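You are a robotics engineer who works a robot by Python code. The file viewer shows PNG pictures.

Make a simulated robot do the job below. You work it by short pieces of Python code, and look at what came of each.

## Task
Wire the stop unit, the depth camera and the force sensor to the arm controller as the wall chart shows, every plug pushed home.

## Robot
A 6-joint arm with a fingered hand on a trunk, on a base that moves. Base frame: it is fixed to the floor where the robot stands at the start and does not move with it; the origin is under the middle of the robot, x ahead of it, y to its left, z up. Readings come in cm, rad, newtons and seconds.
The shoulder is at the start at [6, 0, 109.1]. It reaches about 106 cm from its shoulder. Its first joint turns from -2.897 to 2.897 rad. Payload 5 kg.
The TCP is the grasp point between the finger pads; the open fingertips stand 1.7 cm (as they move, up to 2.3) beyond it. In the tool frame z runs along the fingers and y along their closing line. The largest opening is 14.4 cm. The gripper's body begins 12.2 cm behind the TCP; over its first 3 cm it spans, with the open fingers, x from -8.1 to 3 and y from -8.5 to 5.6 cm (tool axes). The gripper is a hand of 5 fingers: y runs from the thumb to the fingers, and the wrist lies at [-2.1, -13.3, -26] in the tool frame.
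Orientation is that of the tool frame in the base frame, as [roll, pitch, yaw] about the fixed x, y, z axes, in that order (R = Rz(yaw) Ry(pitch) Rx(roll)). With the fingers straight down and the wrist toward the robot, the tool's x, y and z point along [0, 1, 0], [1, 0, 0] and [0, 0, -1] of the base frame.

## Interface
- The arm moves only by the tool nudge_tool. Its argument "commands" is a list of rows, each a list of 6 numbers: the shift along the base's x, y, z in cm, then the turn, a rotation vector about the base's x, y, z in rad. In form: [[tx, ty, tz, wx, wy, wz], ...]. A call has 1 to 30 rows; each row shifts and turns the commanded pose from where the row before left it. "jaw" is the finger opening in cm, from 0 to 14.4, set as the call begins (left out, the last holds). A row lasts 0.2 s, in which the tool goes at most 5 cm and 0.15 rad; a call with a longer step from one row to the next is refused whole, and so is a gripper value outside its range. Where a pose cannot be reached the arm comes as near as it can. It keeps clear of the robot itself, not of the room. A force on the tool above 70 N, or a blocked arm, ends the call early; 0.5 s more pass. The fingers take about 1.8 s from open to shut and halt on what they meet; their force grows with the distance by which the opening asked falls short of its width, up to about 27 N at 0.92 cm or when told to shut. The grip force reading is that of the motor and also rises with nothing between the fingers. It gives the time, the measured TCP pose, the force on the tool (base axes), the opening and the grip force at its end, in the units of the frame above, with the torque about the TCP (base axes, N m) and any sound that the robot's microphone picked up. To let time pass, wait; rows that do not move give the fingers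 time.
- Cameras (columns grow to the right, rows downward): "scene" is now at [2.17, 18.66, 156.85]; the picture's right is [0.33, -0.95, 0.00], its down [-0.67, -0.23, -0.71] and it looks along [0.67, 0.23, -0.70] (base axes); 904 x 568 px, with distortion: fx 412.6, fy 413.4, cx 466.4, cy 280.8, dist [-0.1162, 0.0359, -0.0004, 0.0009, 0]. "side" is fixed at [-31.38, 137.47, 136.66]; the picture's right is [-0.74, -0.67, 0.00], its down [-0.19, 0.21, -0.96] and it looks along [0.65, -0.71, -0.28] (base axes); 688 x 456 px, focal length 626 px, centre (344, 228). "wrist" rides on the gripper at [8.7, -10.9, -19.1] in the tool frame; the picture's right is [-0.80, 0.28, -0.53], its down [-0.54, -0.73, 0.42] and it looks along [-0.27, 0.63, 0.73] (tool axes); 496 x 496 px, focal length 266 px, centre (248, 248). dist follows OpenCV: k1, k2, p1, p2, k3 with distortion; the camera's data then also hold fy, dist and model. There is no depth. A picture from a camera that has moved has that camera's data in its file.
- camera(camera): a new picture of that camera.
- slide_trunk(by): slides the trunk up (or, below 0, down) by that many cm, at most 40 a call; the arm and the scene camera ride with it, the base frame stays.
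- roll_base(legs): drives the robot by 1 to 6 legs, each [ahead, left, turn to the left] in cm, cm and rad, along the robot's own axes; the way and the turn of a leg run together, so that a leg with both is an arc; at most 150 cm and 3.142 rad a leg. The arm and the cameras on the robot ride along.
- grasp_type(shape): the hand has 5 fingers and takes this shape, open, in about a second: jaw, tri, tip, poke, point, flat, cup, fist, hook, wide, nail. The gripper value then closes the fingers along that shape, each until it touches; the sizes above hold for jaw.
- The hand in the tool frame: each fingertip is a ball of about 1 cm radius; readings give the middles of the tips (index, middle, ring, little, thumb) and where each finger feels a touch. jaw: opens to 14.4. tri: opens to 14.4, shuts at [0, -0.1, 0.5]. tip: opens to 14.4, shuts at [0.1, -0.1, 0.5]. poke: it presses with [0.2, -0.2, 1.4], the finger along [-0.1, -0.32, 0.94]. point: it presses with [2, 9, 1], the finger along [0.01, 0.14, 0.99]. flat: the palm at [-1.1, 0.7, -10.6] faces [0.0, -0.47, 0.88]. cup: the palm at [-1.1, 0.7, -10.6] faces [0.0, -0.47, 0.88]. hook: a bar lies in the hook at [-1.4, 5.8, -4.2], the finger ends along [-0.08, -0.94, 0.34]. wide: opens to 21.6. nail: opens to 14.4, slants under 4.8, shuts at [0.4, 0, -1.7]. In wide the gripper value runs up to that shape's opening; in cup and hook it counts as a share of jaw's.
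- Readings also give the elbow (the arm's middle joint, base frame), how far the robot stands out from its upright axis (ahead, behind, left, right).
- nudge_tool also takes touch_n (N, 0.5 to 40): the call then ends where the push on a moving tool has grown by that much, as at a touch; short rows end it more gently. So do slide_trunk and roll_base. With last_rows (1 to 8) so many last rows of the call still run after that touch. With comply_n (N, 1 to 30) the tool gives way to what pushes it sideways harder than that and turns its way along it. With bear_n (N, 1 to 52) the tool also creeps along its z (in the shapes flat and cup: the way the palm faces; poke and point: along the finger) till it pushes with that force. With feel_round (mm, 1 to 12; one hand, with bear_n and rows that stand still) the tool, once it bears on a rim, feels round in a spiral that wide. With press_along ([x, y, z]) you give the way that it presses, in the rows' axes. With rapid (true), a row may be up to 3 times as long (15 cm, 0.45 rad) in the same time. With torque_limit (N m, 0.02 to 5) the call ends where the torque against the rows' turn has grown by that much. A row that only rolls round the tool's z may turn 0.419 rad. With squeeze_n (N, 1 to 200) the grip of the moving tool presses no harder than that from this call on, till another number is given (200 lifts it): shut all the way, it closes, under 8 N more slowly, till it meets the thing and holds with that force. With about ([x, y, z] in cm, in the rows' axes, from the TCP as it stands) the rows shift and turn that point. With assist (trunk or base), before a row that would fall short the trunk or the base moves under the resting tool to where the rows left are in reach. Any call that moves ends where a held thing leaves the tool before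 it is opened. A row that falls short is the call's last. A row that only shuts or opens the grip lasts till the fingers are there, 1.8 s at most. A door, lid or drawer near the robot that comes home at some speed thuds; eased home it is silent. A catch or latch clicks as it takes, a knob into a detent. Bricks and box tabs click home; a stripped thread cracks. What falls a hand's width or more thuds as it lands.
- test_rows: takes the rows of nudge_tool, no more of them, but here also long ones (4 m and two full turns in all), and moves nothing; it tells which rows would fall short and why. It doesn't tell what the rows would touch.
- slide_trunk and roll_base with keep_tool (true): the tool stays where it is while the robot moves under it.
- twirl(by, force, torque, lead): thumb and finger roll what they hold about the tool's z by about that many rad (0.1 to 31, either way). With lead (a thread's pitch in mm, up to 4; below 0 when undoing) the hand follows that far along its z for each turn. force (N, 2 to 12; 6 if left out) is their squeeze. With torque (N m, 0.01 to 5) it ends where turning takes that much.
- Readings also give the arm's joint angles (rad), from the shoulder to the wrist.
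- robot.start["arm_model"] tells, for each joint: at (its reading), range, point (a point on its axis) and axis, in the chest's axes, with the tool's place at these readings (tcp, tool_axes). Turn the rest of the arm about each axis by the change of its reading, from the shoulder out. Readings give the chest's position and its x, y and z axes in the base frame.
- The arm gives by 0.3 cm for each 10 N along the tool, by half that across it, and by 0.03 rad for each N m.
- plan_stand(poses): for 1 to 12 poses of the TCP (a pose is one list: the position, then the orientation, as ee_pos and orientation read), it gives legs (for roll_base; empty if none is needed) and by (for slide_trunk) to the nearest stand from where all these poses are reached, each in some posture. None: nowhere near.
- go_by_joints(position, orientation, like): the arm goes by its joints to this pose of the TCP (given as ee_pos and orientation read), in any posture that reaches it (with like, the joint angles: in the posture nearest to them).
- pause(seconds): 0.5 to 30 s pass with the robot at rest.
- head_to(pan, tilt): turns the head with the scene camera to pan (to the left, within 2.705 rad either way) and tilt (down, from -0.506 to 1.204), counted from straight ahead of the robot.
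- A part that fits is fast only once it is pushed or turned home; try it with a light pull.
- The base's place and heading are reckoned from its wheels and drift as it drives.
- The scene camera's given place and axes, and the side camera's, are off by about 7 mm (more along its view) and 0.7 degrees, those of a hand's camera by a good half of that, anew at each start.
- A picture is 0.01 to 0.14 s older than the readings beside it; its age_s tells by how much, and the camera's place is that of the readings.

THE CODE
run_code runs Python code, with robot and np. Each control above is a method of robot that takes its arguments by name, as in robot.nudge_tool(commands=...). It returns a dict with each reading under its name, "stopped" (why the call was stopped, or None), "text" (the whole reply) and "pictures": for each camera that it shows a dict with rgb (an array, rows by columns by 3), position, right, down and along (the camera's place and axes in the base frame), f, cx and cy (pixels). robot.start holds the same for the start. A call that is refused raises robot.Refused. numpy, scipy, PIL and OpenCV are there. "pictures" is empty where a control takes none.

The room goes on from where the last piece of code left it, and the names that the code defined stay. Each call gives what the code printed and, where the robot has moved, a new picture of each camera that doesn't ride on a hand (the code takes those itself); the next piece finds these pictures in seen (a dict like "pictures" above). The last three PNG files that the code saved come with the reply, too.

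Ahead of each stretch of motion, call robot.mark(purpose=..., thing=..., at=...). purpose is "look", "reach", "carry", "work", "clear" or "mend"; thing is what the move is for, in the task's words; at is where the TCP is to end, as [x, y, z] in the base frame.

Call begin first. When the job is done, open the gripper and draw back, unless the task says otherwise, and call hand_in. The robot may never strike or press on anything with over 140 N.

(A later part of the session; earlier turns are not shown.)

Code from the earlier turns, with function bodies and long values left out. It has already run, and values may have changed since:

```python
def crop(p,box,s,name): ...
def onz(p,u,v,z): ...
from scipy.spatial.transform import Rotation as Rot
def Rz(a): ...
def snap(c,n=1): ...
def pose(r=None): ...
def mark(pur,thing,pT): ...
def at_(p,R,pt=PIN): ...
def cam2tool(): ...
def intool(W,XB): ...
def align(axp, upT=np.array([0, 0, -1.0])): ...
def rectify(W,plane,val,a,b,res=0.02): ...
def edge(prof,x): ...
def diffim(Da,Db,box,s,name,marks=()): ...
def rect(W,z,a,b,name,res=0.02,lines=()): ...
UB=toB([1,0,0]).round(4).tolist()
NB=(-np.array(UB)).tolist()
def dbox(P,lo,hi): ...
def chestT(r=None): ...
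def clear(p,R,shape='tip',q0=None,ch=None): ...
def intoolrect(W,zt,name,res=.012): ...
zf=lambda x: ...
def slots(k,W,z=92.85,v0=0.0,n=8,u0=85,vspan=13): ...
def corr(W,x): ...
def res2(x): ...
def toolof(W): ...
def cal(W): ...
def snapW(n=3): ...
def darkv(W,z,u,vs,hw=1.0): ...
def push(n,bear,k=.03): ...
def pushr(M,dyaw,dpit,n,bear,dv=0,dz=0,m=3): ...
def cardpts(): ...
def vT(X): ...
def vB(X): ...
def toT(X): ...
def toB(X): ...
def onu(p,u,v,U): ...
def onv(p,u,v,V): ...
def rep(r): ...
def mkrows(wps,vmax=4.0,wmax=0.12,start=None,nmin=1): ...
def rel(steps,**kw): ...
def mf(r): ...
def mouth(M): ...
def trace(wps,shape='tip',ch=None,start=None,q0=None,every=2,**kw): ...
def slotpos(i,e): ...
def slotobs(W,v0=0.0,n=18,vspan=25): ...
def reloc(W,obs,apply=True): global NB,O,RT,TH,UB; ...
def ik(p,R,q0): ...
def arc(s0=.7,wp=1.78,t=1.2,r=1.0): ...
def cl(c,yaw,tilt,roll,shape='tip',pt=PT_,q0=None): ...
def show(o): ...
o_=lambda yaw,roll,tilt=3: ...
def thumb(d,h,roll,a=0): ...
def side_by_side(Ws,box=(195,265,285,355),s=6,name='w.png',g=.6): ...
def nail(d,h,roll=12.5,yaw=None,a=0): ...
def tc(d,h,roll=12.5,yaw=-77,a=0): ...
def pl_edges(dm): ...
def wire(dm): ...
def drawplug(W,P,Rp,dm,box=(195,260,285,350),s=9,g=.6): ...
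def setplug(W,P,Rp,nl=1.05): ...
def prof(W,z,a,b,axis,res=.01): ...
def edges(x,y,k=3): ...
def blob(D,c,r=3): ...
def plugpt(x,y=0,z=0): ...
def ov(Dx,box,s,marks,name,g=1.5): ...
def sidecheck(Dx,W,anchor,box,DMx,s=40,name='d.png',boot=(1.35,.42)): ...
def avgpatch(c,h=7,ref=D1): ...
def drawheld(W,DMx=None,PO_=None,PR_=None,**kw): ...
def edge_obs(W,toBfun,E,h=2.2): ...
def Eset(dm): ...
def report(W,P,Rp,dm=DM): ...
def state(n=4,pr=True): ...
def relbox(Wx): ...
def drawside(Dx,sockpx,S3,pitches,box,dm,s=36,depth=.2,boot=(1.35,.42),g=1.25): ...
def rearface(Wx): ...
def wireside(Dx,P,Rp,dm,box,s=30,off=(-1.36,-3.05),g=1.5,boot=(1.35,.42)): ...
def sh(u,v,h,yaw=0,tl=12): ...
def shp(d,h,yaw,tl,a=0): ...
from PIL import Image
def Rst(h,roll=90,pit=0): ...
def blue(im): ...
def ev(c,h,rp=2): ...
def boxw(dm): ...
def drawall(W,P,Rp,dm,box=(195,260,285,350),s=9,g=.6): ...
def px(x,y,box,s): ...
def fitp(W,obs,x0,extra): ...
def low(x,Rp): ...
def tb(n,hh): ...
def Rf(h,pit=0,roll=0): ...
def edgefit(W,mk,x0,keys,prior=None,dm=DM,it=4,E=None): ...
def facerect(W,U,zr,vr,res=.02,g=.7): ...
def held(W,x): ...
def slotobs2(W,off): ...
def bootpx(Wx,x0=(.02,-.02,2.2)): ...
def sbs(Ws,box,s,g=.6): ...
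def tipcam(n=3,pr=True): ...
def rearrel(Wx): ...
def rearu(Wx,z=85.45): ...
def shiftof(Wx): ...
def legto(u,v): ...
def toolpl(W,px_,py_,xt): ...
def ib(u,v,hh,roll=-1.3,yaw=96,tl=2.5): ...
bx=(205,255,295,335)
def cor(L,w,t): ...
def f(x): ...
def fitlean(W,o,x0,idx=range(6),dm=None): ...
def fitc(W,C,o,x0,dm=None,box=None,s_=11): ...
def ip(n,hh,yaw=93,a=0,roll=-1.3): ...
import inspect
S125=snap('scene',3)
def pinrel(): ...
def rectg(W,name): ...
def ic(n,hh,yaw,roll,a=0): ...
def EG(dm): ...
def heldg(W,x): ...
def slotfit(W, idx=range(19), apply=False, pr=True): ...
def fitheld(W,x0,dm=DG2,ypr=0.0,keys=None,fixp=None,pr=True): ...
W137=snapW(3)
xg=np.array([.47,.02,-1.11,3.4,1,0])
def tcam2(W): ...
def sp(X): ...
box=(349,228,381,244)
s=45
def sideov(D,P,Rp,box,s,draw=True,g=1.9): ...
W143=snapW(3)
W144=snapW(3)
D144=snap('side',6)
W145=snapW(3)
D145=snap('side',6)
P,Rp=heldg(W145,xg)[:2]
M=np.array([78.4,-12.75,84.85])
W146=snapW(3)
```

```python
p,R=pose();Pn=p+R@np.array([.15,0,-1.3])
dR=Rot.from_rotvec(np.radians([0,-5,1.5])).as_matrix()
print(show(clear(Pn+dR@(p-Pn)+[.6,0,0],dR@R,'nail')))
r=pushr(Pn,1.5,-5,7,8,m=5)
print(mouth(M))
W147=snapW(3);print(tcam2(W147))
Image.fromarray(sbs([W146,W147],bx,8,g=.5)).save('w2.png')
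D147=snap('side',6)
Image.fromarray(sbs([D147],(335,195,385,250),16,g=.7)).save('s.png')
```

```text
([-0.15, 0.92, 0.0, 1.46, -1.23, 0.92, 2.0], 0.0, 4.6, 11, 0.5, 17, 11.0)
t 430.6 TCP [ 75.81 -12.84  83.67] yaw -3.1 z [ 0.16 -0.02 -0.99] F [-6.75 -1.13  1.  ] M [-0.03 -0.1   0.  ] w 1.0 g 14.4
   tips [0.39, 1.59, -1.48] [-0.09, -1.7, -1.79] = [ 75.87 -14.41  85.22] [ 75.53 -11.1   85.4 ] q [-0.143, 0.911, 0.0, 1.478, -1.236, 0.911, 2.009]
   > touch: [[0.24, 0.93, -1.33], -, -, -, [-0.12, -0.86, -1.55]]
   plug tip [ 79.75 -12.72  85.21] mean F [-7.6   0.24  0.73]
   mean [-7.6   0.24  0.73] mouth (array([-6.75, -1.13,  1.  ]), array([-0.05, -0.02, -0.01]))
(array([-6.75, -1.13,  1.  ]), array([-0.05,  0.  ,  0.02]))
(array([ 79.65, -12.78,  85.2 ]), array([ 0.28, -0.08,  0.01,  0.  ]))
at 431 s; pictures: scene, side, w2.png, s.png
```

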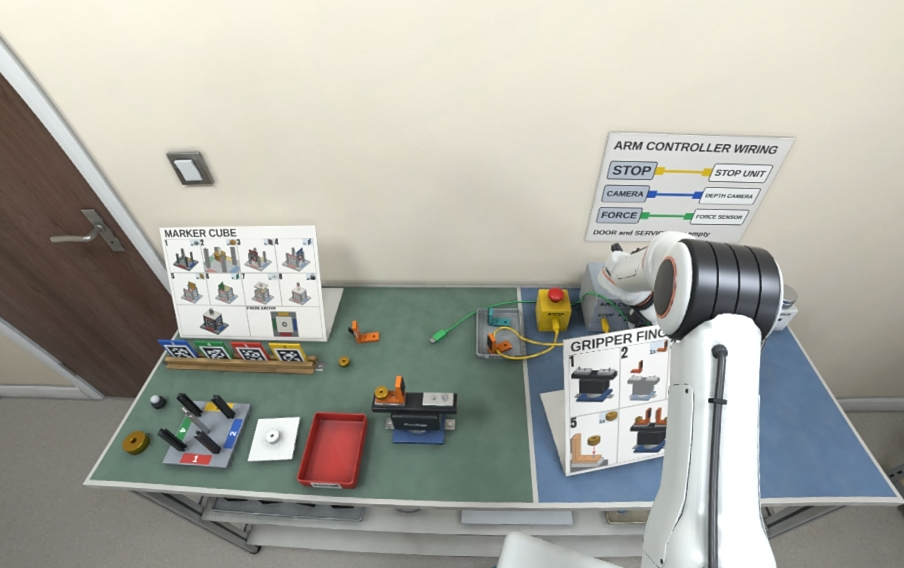

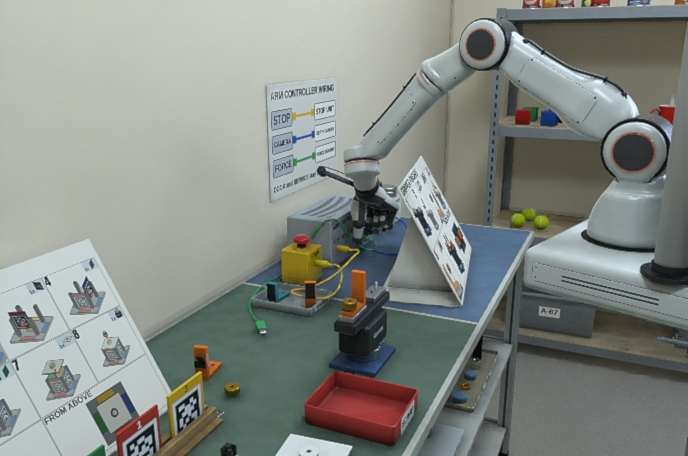

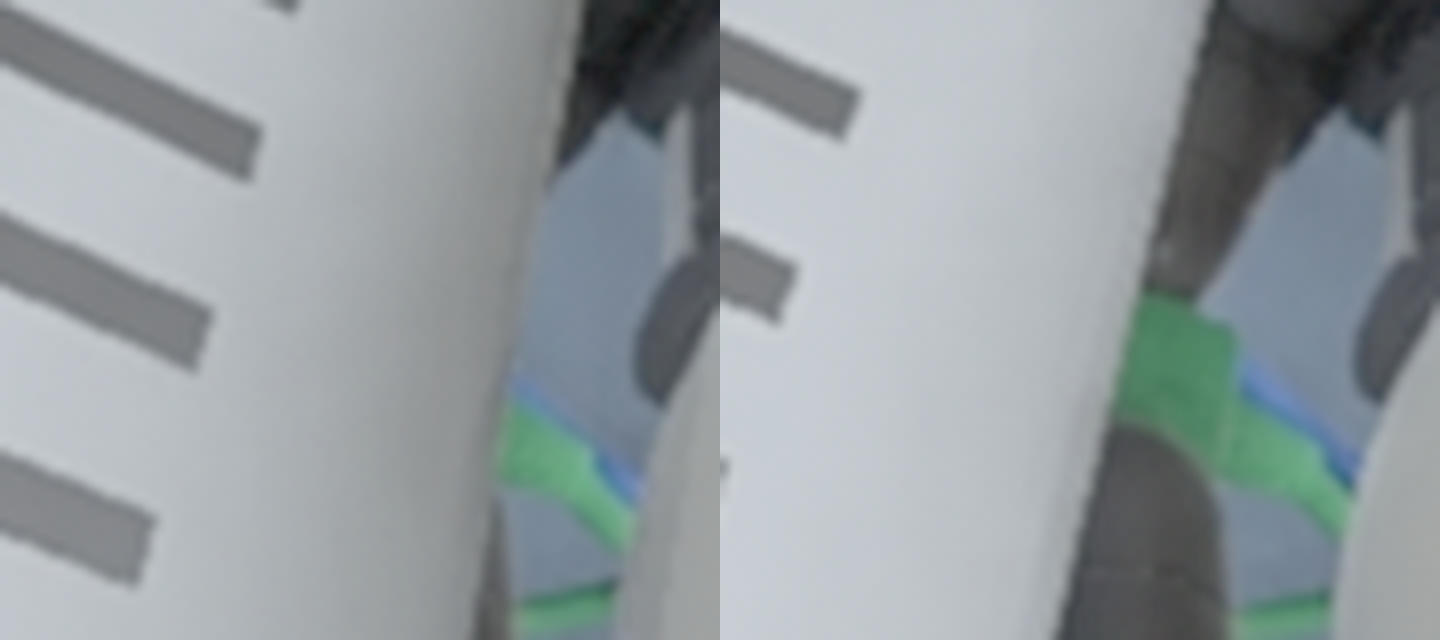

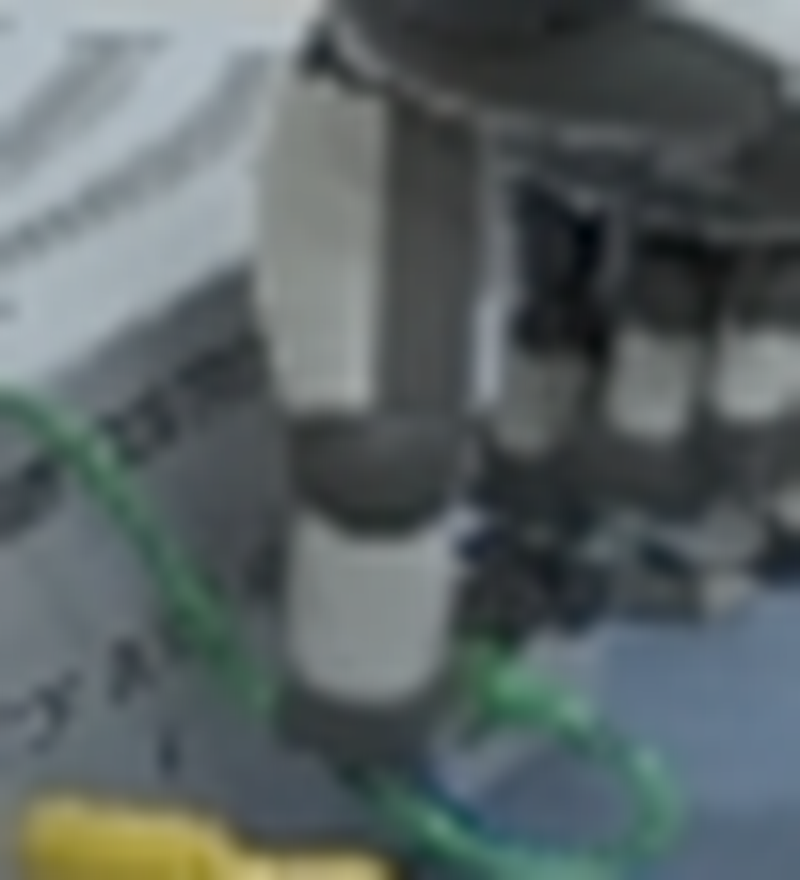

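```python
def rearg(W,uvguess,z=85.5,x=None):
    if x is None: x=slotfit(W,pr=False)[0]
    X=toT(onz(W,uvguess,z+x[2]))
    im,A_,B_=rectify(W,'z',z+x[2],(X[0]-.6,X[0]+.6),(X[1]-.12,X[1]+.12),.02)
    g=(im[...,1].astype(float)-im[...,2]).mean(1);ue=edge(g,A_)
    c=np.array([80,-13,90.]);return Rz(-x[3])@(np.array([ue,X[1],z])-c-x[:3]*[1,1,0])+c
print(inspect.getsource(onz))
print('W137',rearg(W137,px(460,325,bx,8),85.6),'W143',rearg(W143,px(467,325,bx,8)),'W147',rearg(W147,px(518,352,bx,8)))
r=rel([[0,0,0]]*8,bear_n=16,press_along=UB,squeeze_n=22,jaw=0)
W148=snapW(3);print(tcam2(W148),mouth(M))
Image.fromarray(sbs([W147,W148],bx,8,g=.5)).save('w2.png')
```

```text
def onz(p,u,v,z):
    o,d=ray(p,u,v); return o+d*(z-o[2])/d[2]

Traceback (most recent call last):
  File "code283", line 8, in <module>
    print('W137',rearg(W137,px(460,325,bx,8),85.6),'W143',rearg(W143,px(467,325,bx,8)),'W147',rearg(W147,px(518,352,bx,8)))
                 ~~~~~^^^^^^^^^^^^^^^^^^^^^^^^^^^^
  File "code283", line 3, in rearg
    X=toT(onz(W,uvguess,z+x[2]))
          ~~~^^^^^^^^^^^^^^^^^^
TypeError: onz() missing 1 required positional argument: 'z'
at 431 s; pictures: none, as the robot has not moved
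```

```python
def rearg(W,uvguess,z=85.5,x=None):
    if x is None: x=slotfit(W,pr=False)[0]
    X=toT(onz(W,*uvguess,z+x[2]))
    im,A_,B_=rectify(W,'z',z+x[2],(X[0]-.6,X[0]+.6),(X[1]-.12,X[1]+.12),.02)
    g=(im[...,1].astype(float)-im[...,2]).mean(1);ue=edge(g,A_)
    c=np.array([80,-13,90.]);return Rz(-x[3])@(np.array([ue,X[1],z])-c-x[:3]*[1,1,0])+c
print('W137',rearg(W137,px(460,325,bx,8),85.6),'W143',rearg(W143,px(467,325,bx,8)),'W147',rearg(W147,px(518,352,bx,8)))
r=rel([[0,0,0]]*8,bear_n=16,press_along=UB,squeeze_n=22,jaw=0)
W148=snapW(3);print(tcam2(W148),mouth(M))
Image.fromarray(sbs([W147,W148],bx,8,g=.5)).save('w2.png')
```

```text
W137 [ 73.06 -13.59  85.6 ] W143 [ 73.97 -13.64  85.5 ] W147 [ 74.56 -13.38  85.5 ]
t 432.4 TCP [ 75.91 -12.96  83.64] yaw -3.4 z [ 0.16 -0.02 -0.99] F [-15.42  -0.72   1.6 ] M [-0.04 -0.21 -0.06] w 0.97 g 22.2
   tips [0.39, 1.59, -1.48] [-0.23, -1.62, -1.86] = [ 75.96 -14.54  85.19] [ 75.48 -11.29  85.41] q [-0.145, 0.92, 0.0, 1.463, -1.23, 0.922, 1.998]
   > touch: [[0.14, 0.93, -1.19], -, -, -, [-0.39, -0.76, -1.45]]
   plug tip [ 79.85 -12.86  85.18] mean F [-13.52  -0.42   1.46]
(array([ 79.85, -12.84,  85.2 ]), array([ 0.07, -0.09,  0.06, -0.  ])) (array([-15.42,  -0.72,   1.6 ]), array([-0.06,  0.02, -0.08]))
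at 432 s; pictures: scene, side, w2.png
```

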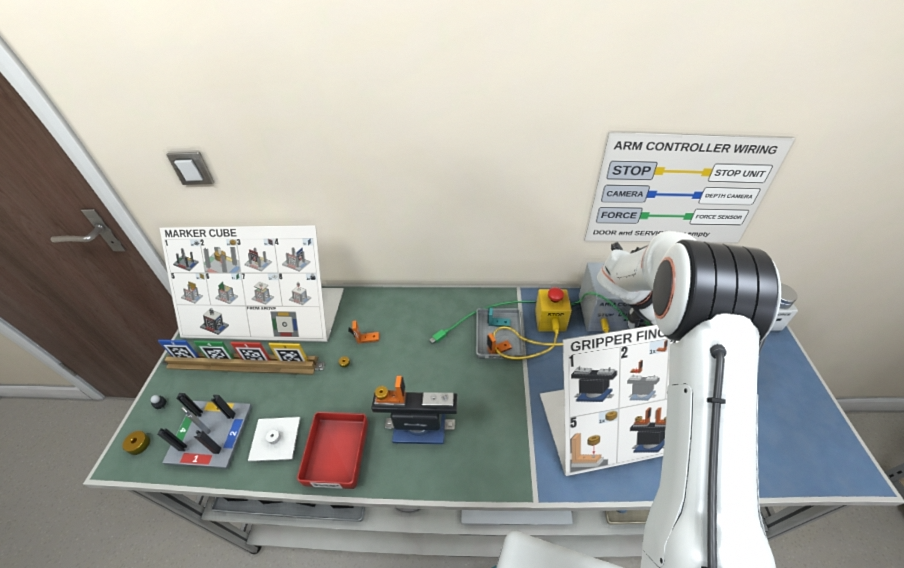

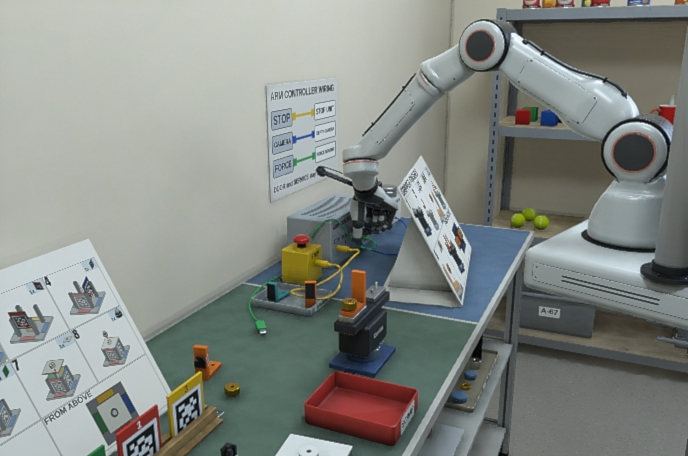

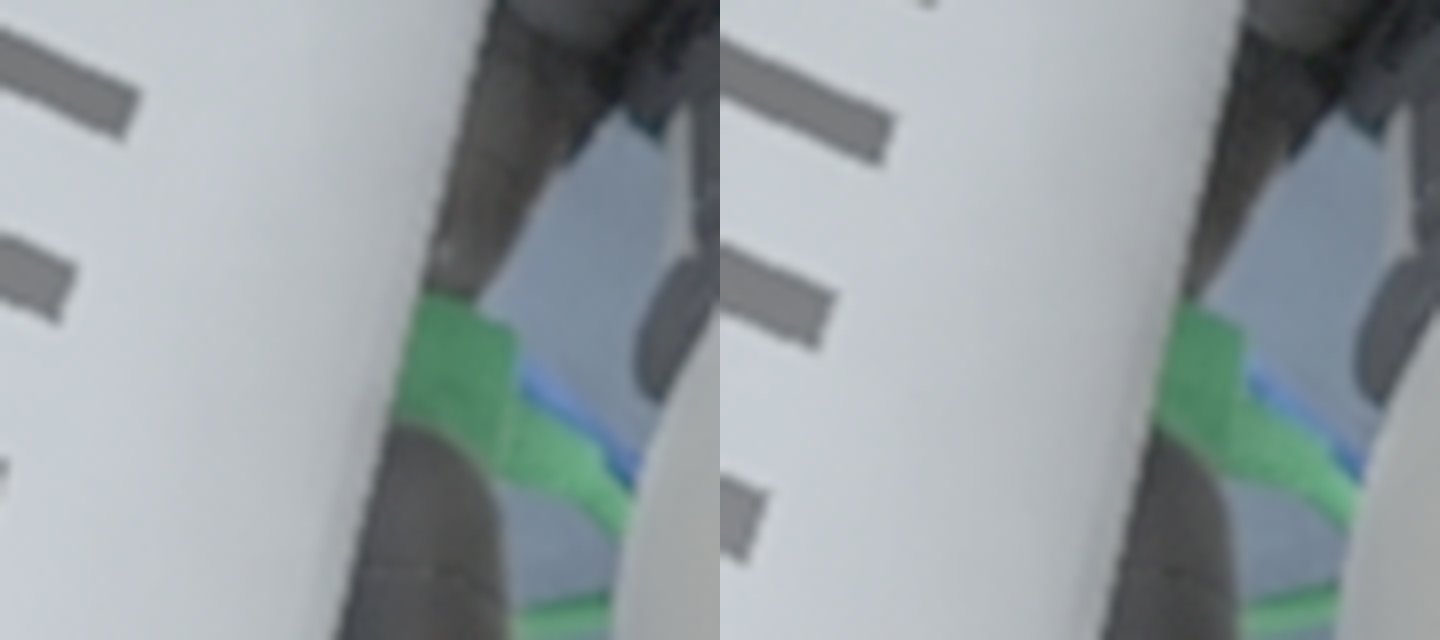

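```python
print('W148',rearg(W148,px(526,355,bx,8)))
r=rel([[0,0.04,0]]*2+[[0,0,0]]*6,bear_n=21,press_along=UB,squeeze_n=24,jaw=0)
W149=snapW(3);print(tcam2(W149),mouth(M))
Image.fromarray(sbs([W148,W149],bx,8,g=.5)).save('w2.png')
```

```text
W148 [ 74.69 -13.43  85.5 ]
t 434.2 TCP [ 76.41 -12.96  83.64] yaw -3.7 z [ 0.16 -0.02 -0.99] F [-20.76  -2.71   2.1 ] M [ 0.05 -0.28 -0.14] w 0.95 g 24.0
   tips [0.64, 1.62, -1.5] [-0.17, -1.59, -1.92] = [ 76.69 -14.59  85.24] [ 76.04 -11.32  85.49] q [-0.145, 0.932, 0.0, 1.44, -1.218, 0.932, 1.986]
   > touch: [[0.72, 0.92, -1.48], -, -, -, [-0.22, -0.84, -1.59]]
   > heard: snap
   plug tip [ 80.35 -12.89  85.19] mean F [-18.25  -2.78   2.03]
(array([ 80.28, -12.87,  85.22]), array([ 0.12, -0.08, -0.07, -0.  ])) (array([-20.76,  -2.71,   2.1 ]), array([ 0.01,  0.02, -0.13]))
at 434 s; pictures: scene, side, w2.png
```

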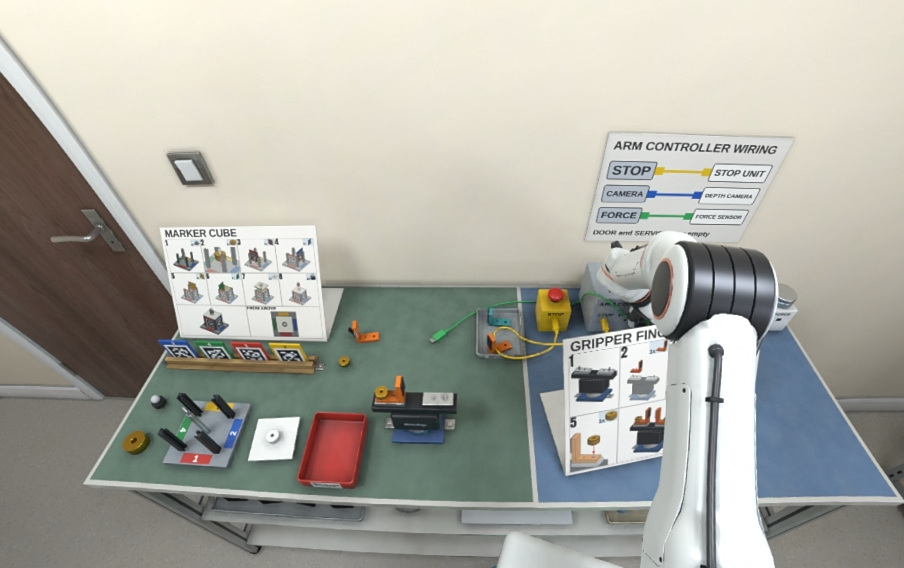

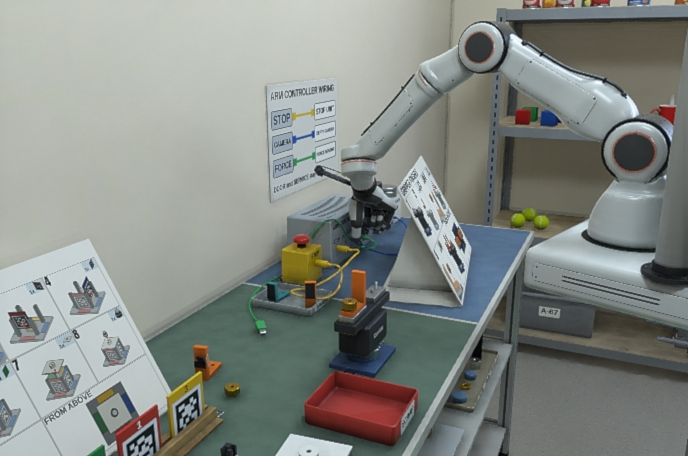

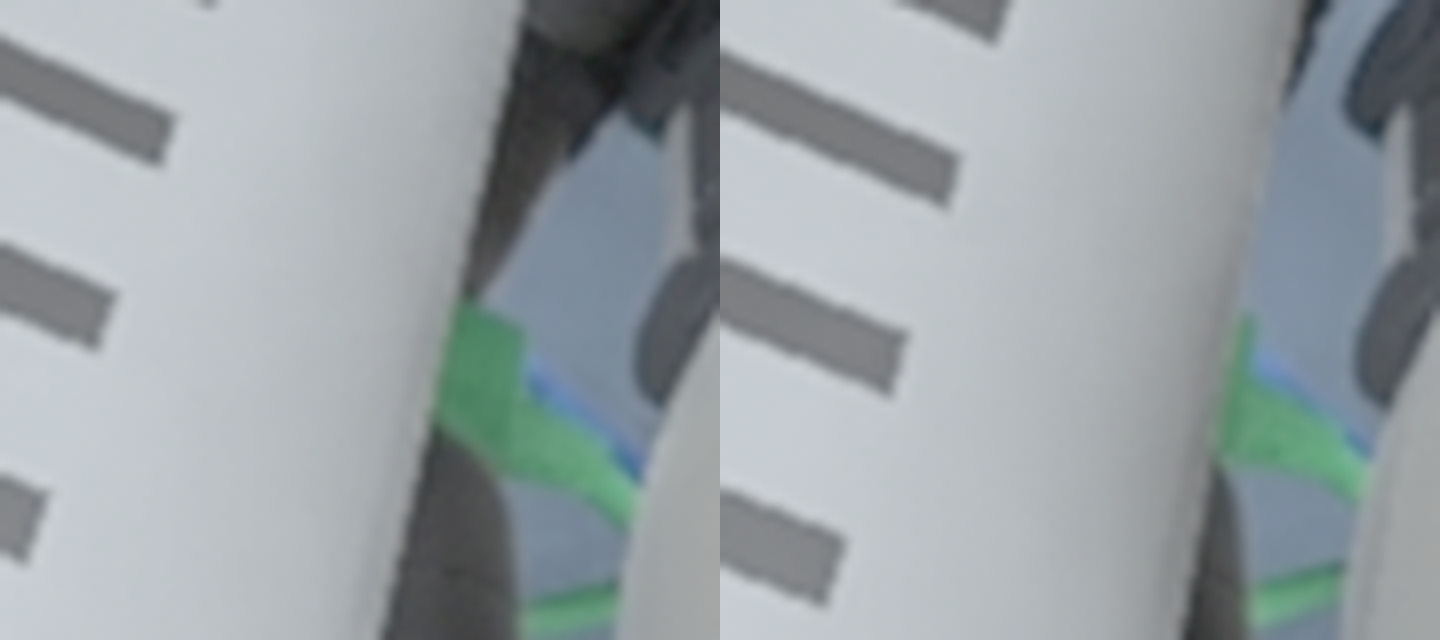

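```python
print('home',rearg(W149,px(536,340,bx,8)))
r=rel([[-0.33,0,0]]*3+[[0,0,0]]*2,squeeze_n=18,jaw=0)
if mf(r)[0]<2: r=rel([[0,0,0]]*5,bear_n=3,press_along=NB)
W150=snapW(3);print(tcam2(W150),mouth(M))
Image.fromarray(sbs([W149,W150],bx,8,g=.5)).save('w2.png')
```

```text
home [ 74.97 -13.65  85.5 ]
t 435.4 TCP [ 76.49 -12.8   83.65] yaw -3.2 z [ 0.16 -0.02 -0.99] F [ 1.9  -1.96 -1.  ] M [0.03 0.05 0.01] w 1.02 g 18.1
   tips [0.38, 1.55, -1.58] [0.02, -1.68, -1.78] = [ 76.52 -14.34  85.29] [ 76.31 -11.09  85.39] q [-0.147, 0.922, 0.0, 1.456, -1.223, 0.922, 1.991]
   > touch: [[0.46, 0.91, -1.46], -, -, -, [-0.02, -0.96, -1.71]]
   plug tip [ 80.43 -12.69  85.2 ] mean F [ 1.63 -1.77 -0.14]
t 436.6 TCP [ 76.47 -12.79  83.65] yaw -3.2 z [ 0.16 -0.02 -0.99] F [ 2.87 -1.21 -1.5 ] M [0.03 0.01 0.01] w 1.01 g 18.0
   tips [0.38, 1.55, -1.58] [0.02, -1.68, -1.78] = [ 76.5  -14.33  85.29] [ 76.3  -11.08  85.39] q [-0.147, 0.922, 0.0, 1.456, -1.223, 0.922, 1.99]
   > touch: [[0.38, 0.83, -1.43], -, -, -, [0.03, -0.91, -1.67]]
   plug tip [ 80.41 -12.68  85.19] mean F [ 2.53 -1.37 -0.94]
(array([ 80.29, -12.64,  85.25]), array([ 0.21, -0.08, -0.07, -0.  ])) (array([ 2.87, -1.21, -1.5 ]), array([ 0.02, -0.05,  0.03]))
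at 437 s; pictures: scene, side, w2.png
```

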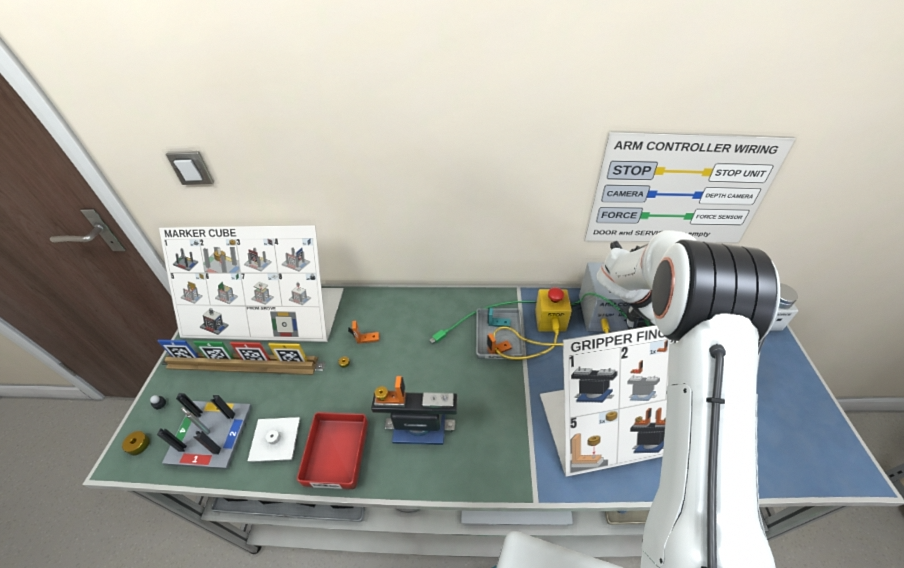

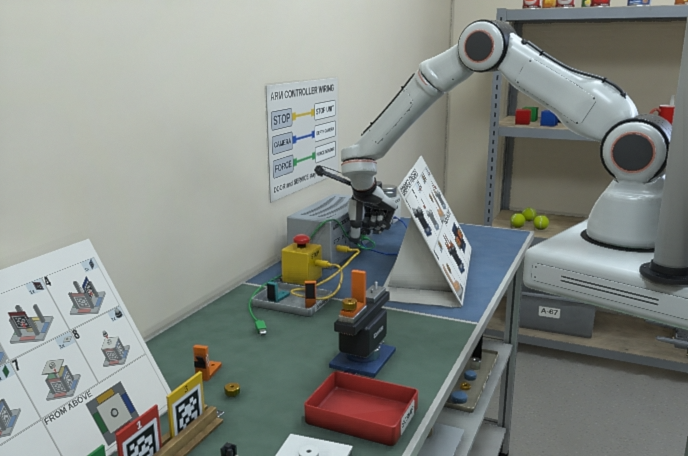

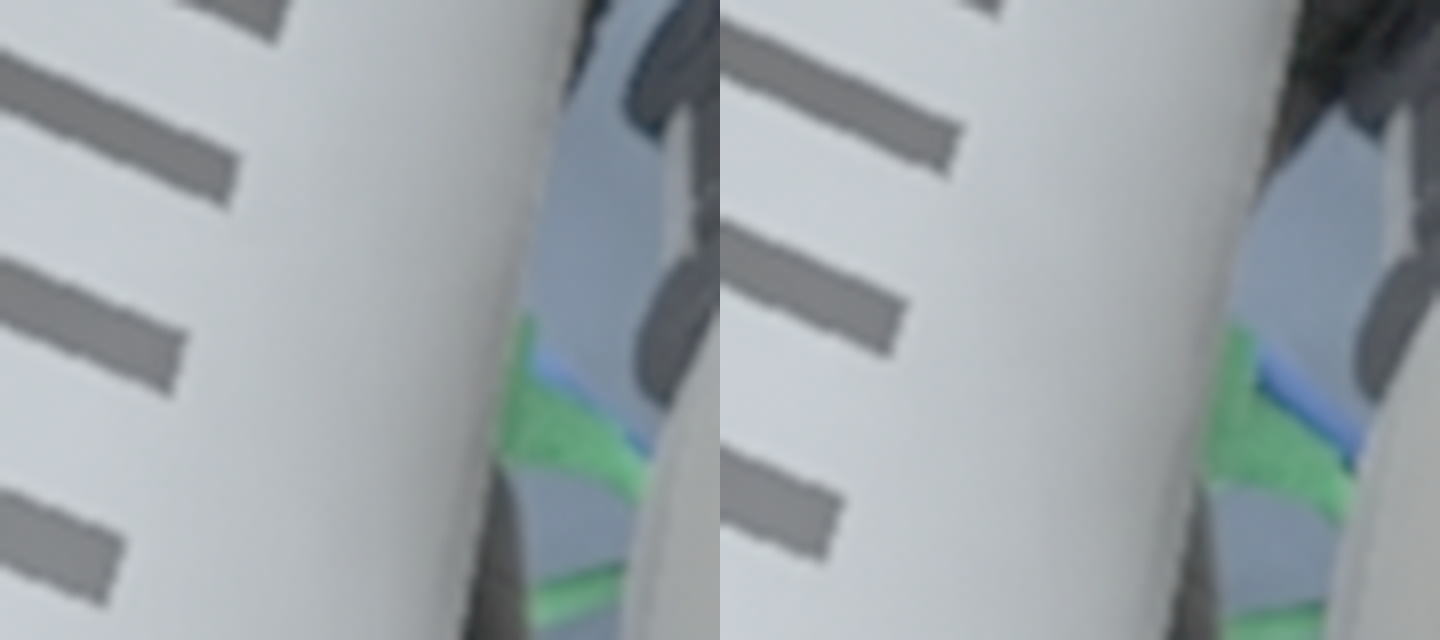

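```python
print('pull',rearg(W150,px(538,350,bx,8)))
r=rel([[0.3,-0.04,0]]*2+[[0,0,0]]*4,bear_n=14,press_along=UB)
W151=snapW(3);print(tcam2(W151),mouth(M))
print('press',rearg(W151,px(538,350,bx,8)))
Image.fromarray(sbs([W150,W151],bx,8,g=.5)).save('w2.png')
D151=snap('side',4);S151=snap('scene',3)
crop(D151,(230,170,420,350),5,'s.png');crop(S151,(400,250,700,380),5,'w.png')
```

```text
pull [ 74.96 -13.39  85.5 ]
t 438.0 TCP [ 76.6  -12.84  83.63] yaw -3.8 z [ 0.16 -0.02 -0.99] F [-15.83   0.67   2.9 ] M [-0.03 -0.34 -0.1 ] w 1.05 g 17.9
   tips [0.42, 1.58, -1.61] [-0.1, -1.73, -1.75] = [ 76.64 -14.42  85.3 ] [ 76.33 -11.08  85.33] q [-0.147, 0.935, 0.0, 1.431, -1.215, 0.934, 1.981]
   > touch: [[0.35, 0.9, -1.46], -, -, -, [-0.04, -0.96, -1.79]]
   plug tip [ 80.54 -12.78  85.18] mean F [-15.72   0.47   2.33]
(array([ 80.56, -12.76,  85.17]), array([ 0.16, -0.08, -0.05, -0.  ])) (array([-15.83,   0.67,   2.9 ]), array([-0.03, -0.09, -0.13]))
press [ 75.01 -13.42  85.5 ]
at 438 s; pictures: scene, side, w2.png, s.png, w.png
```

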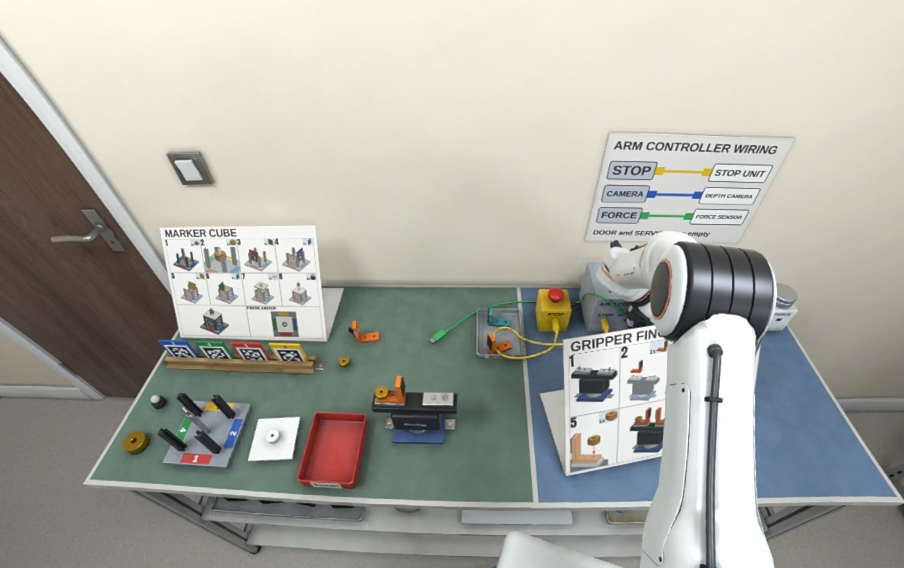

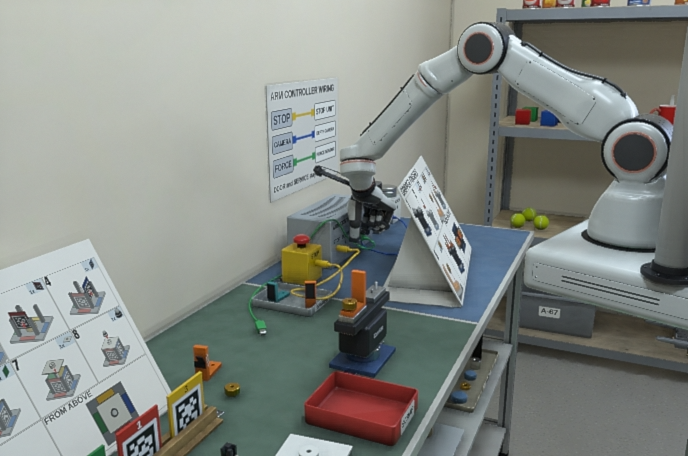

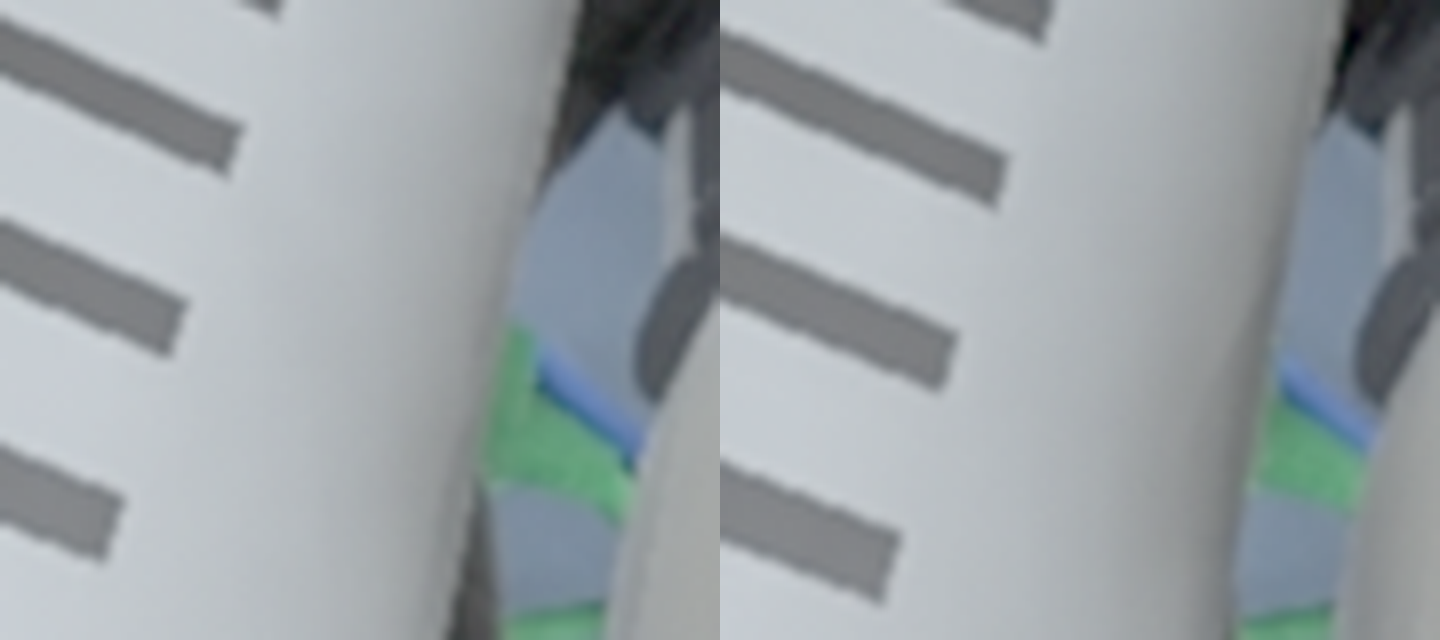

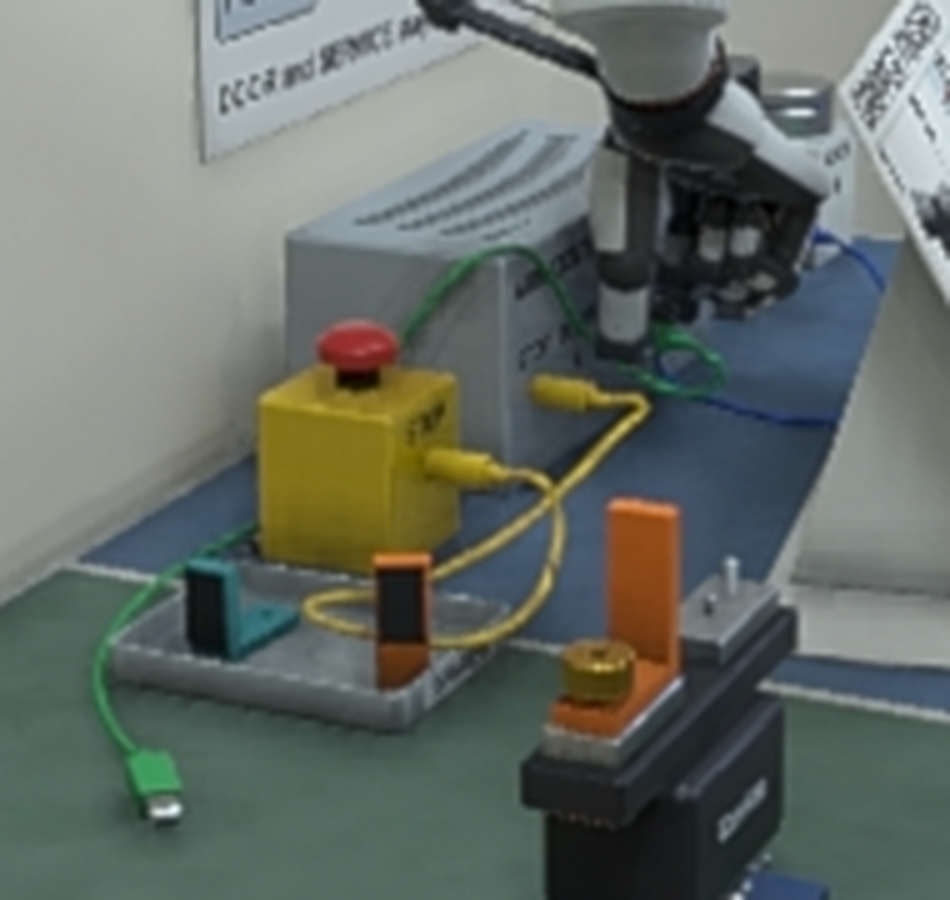

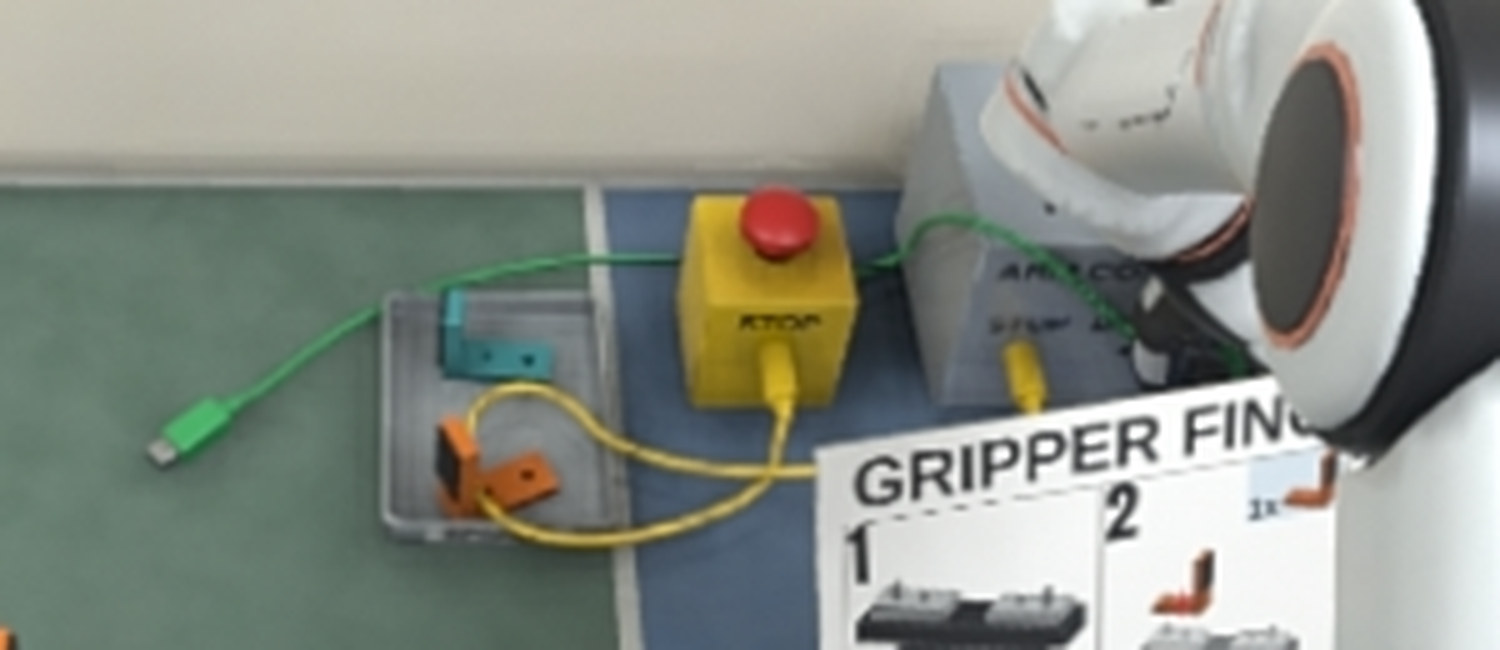

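```python
def gpos(S,pts,z=81.0): return [toT(onz(S,*p_,z)).round(2) for p_ in pts]
Image.fromarray(np.concatenate([sbs([S125,S151],(420,315,460,350),16,g=.7)],0)).save('w.png')
print(gpos(S151,[(400+163/5,250+453/5),(400+228/5,250+405/5)],80.8))
print(gpos(D151,[(230+165/5,170+815/5),(230+148/5,170+760/5)],80.8))
for yaw in (125,135,145):
    print(yaw,show(clear(*at_([76,39,81.1],o_(yaw,-1.3,2.5)),'nail',[-.6,.9,0,1.4,.8,.4,-1])))
```

```text
[array([75.74, 39.84, 80.8 ]), array([78.88, 36.66, 80.8 ])]
[array([74.82, 42.04, 80.8 ]), array([78.26, 37.85, 80.8 ])]
125 ([-0.61, 0.95, 0.0, 1.54, 1.4, 0.27, -1.77], 0.0, 8.9, 25, 15.5, 5, 10.6)
135 ([-0.57, 0.98, 0.0, 1.47, 1.17, 0.42, -1.78], 0.0, 8.5, 26, 15.7, 2, 10.2)
145 ([-0.55, 1.02, 0.0, 1.39, 0.99, 0.59, -1.84], 0.0, 8.6, 27, 14.8, 2, 9.9)
at 438 s; pictures: w.png
```

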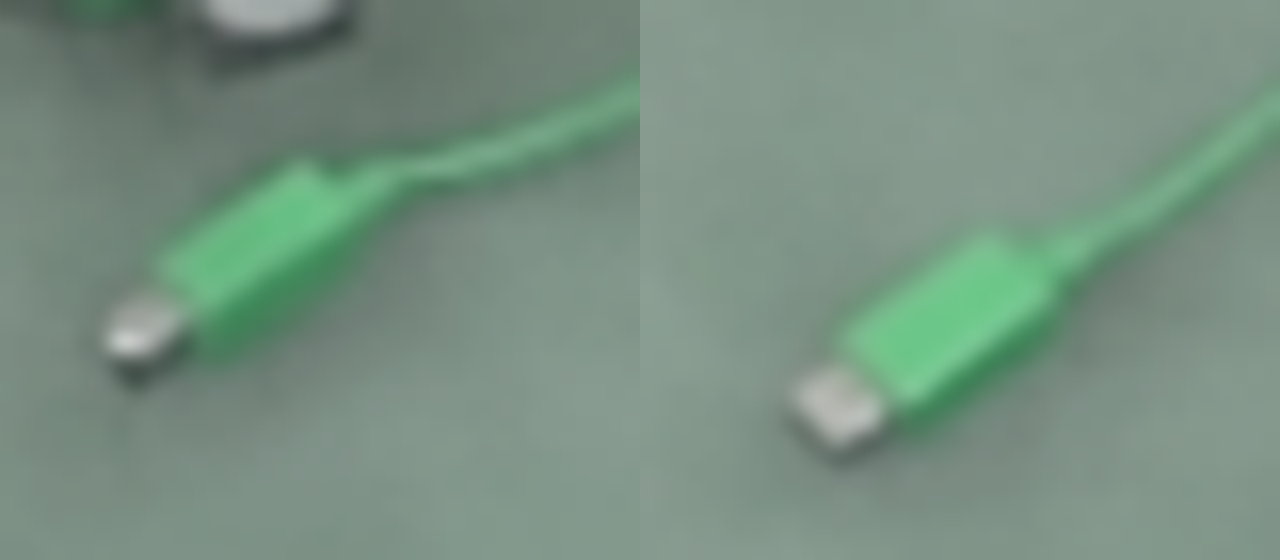

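```python
mark('clear','green plug in the FORCE socket',[74.5,-12.8,92])
r=rel([[-0.4,0,0]]*2+[[0,0,0]])
TIP=None
r=rel([[-0.2,0,0],[-0.25,0,0.05],[-0.2,0,0.5],[-0.2,0,1.2],[-0.2,0,1.8],[-0.1,0,1.8]],jaw=2.7,touch_n=8)
W152=snapW(3);D152=snap('side',4)
crop(W152,(100,150,400,450),3.3,'w.png');crop(D152,(270,170,420,300),6,'s.png')
wpC=[([74.7,-11,97],o_(5,0,6)),([75.5,4,102],o_(48,0,2.5)),([76,23,100],o_(102,0,2.5)),([76,35,92],o_(128,-1.3,2.5)),at_([76.5,39.3,87.5],o_(133,-1.3,2.5))]
q=trace(wpC,'nail',vmax=4,wmax=.13,every=2)
```

```text
t 438.7 TCP [ 76.57 -12.85  83.6 ] yaw -3.3 z [ 0.16 -0.02 -0.99] F [-1.   -0.52 -1.2 ] M [0.01 0.02 0.06] w 1.05 g 18.4
   tips [0.38, 1.5, -1.48] [-0.08, -1.69, -1.81] = [ 76.61 -14.34  85.14] [ 76.29 -11.12  85.36] q [-0.145, 0.925, 0.0, 1.45, -1.223, 0.922, 1.991]
   > touch: [[0.36, 0.89, -1.34], -, -, -, [-0.02, -0.95, -1.71]]
   plug tip [ 80.51 -12.75  85.15] mean F [-1.   -0.52 -1.2 ]
t 441.7 TCP [ 75.38 -12.87  89.1 ] yaw -3.4 z [ 0.16 -0.02 -0.99] F [0.05 0.51 0.2 ] M [-0.02 -0.   -0.02] w 2.89 g 0.1
   tips [0.35, 2.43, -1.53] [0.28, -2.49, -1.82] = [ 75.33 -15.29  90.69] [ 75.52 -10.37  90.92] q [-0.143, 0.799, 0.0, 1.522, -1.192, 0.958, 1.918]
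0 [ 75.2 -12.7  90.7] [-0.14  0.76  0.    1.53 -1.17  0.97  1.86] err 0.0 card 4.9 5 box 1.6 19 wall 12.0
2 [ 74.7 -10.9  97.1] [-0.15  0.63  0.    1.57 -1.11  0.99  1.62] err 0.0 card 4.0 10 box 6.3 21 wall 13.0
4 [74.9 -7.  99.7] [-0.19  0.52  0.    1.67 -1.08  0.86  1.48] err 0.0 card 6.4 11 box 8.5 21 wall 15.5
6 [ 75.2  -1.4 101.4] [-0.25  0.45  0.    1.74 -1.02  0.75  1.32] err 0.0 card 9.0 14 box 10.0 21 wall 14.9
8 [ 75.5   4.1 102. ] [-0.3   0.4   0.    1.78 -0.94  0.63  1.14] err 0.0 card 11.1 14 box 10.5 21 wall 13.6
10 [ 75.7   9.  101.8] [-0.33  0.38  0.    1.82 -0.79  0.48  0.92] err 0.0 card 12.4 18 box 11.9 21 wall 12.7
12 [ 75.9  13.8 101.4] [-0.36  0.38  0.    1.83 -0.5   0.36  0.54] err 0.0 card 12.6 18 box 11.3 21 wall 12.2
14 [ 76.   18.9 100.7] [-0.39  0.41  0.    1.81 -0.05  0.32 -0.04] err 0.0 card 13.2 18 box 12.2 21 wall 12.1
16 [76.  24.5 99.6] [-0.43  0.46  0.    1.76  0.36  0.35 -0.62] err 0.0 card 13.6 2 box 14.7 11 wall 12.2
18 [76.  31.3 95.4] [-0.5   0.58  0.    1.7   0.7   0.39 -1.11] err 0.0 card 12.8 0 box 16.4 14 wall 11.2
20 [76.2 36.8 89.8] [-0.55  0.74  0.    1.6   0.9   0.43 -1.44] err 0.0 card 12.0 0 box 18.2 14 wall 10.5
22 [76.7 39.2 85.8] [-0.58  0.85  0.    1.51  0.97  0.43 -1.53] err 0.0 card 11.9 24 box 18.6 5 wall 9.7
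at 442 s; pictures: scene, side, w.png, s.png
```

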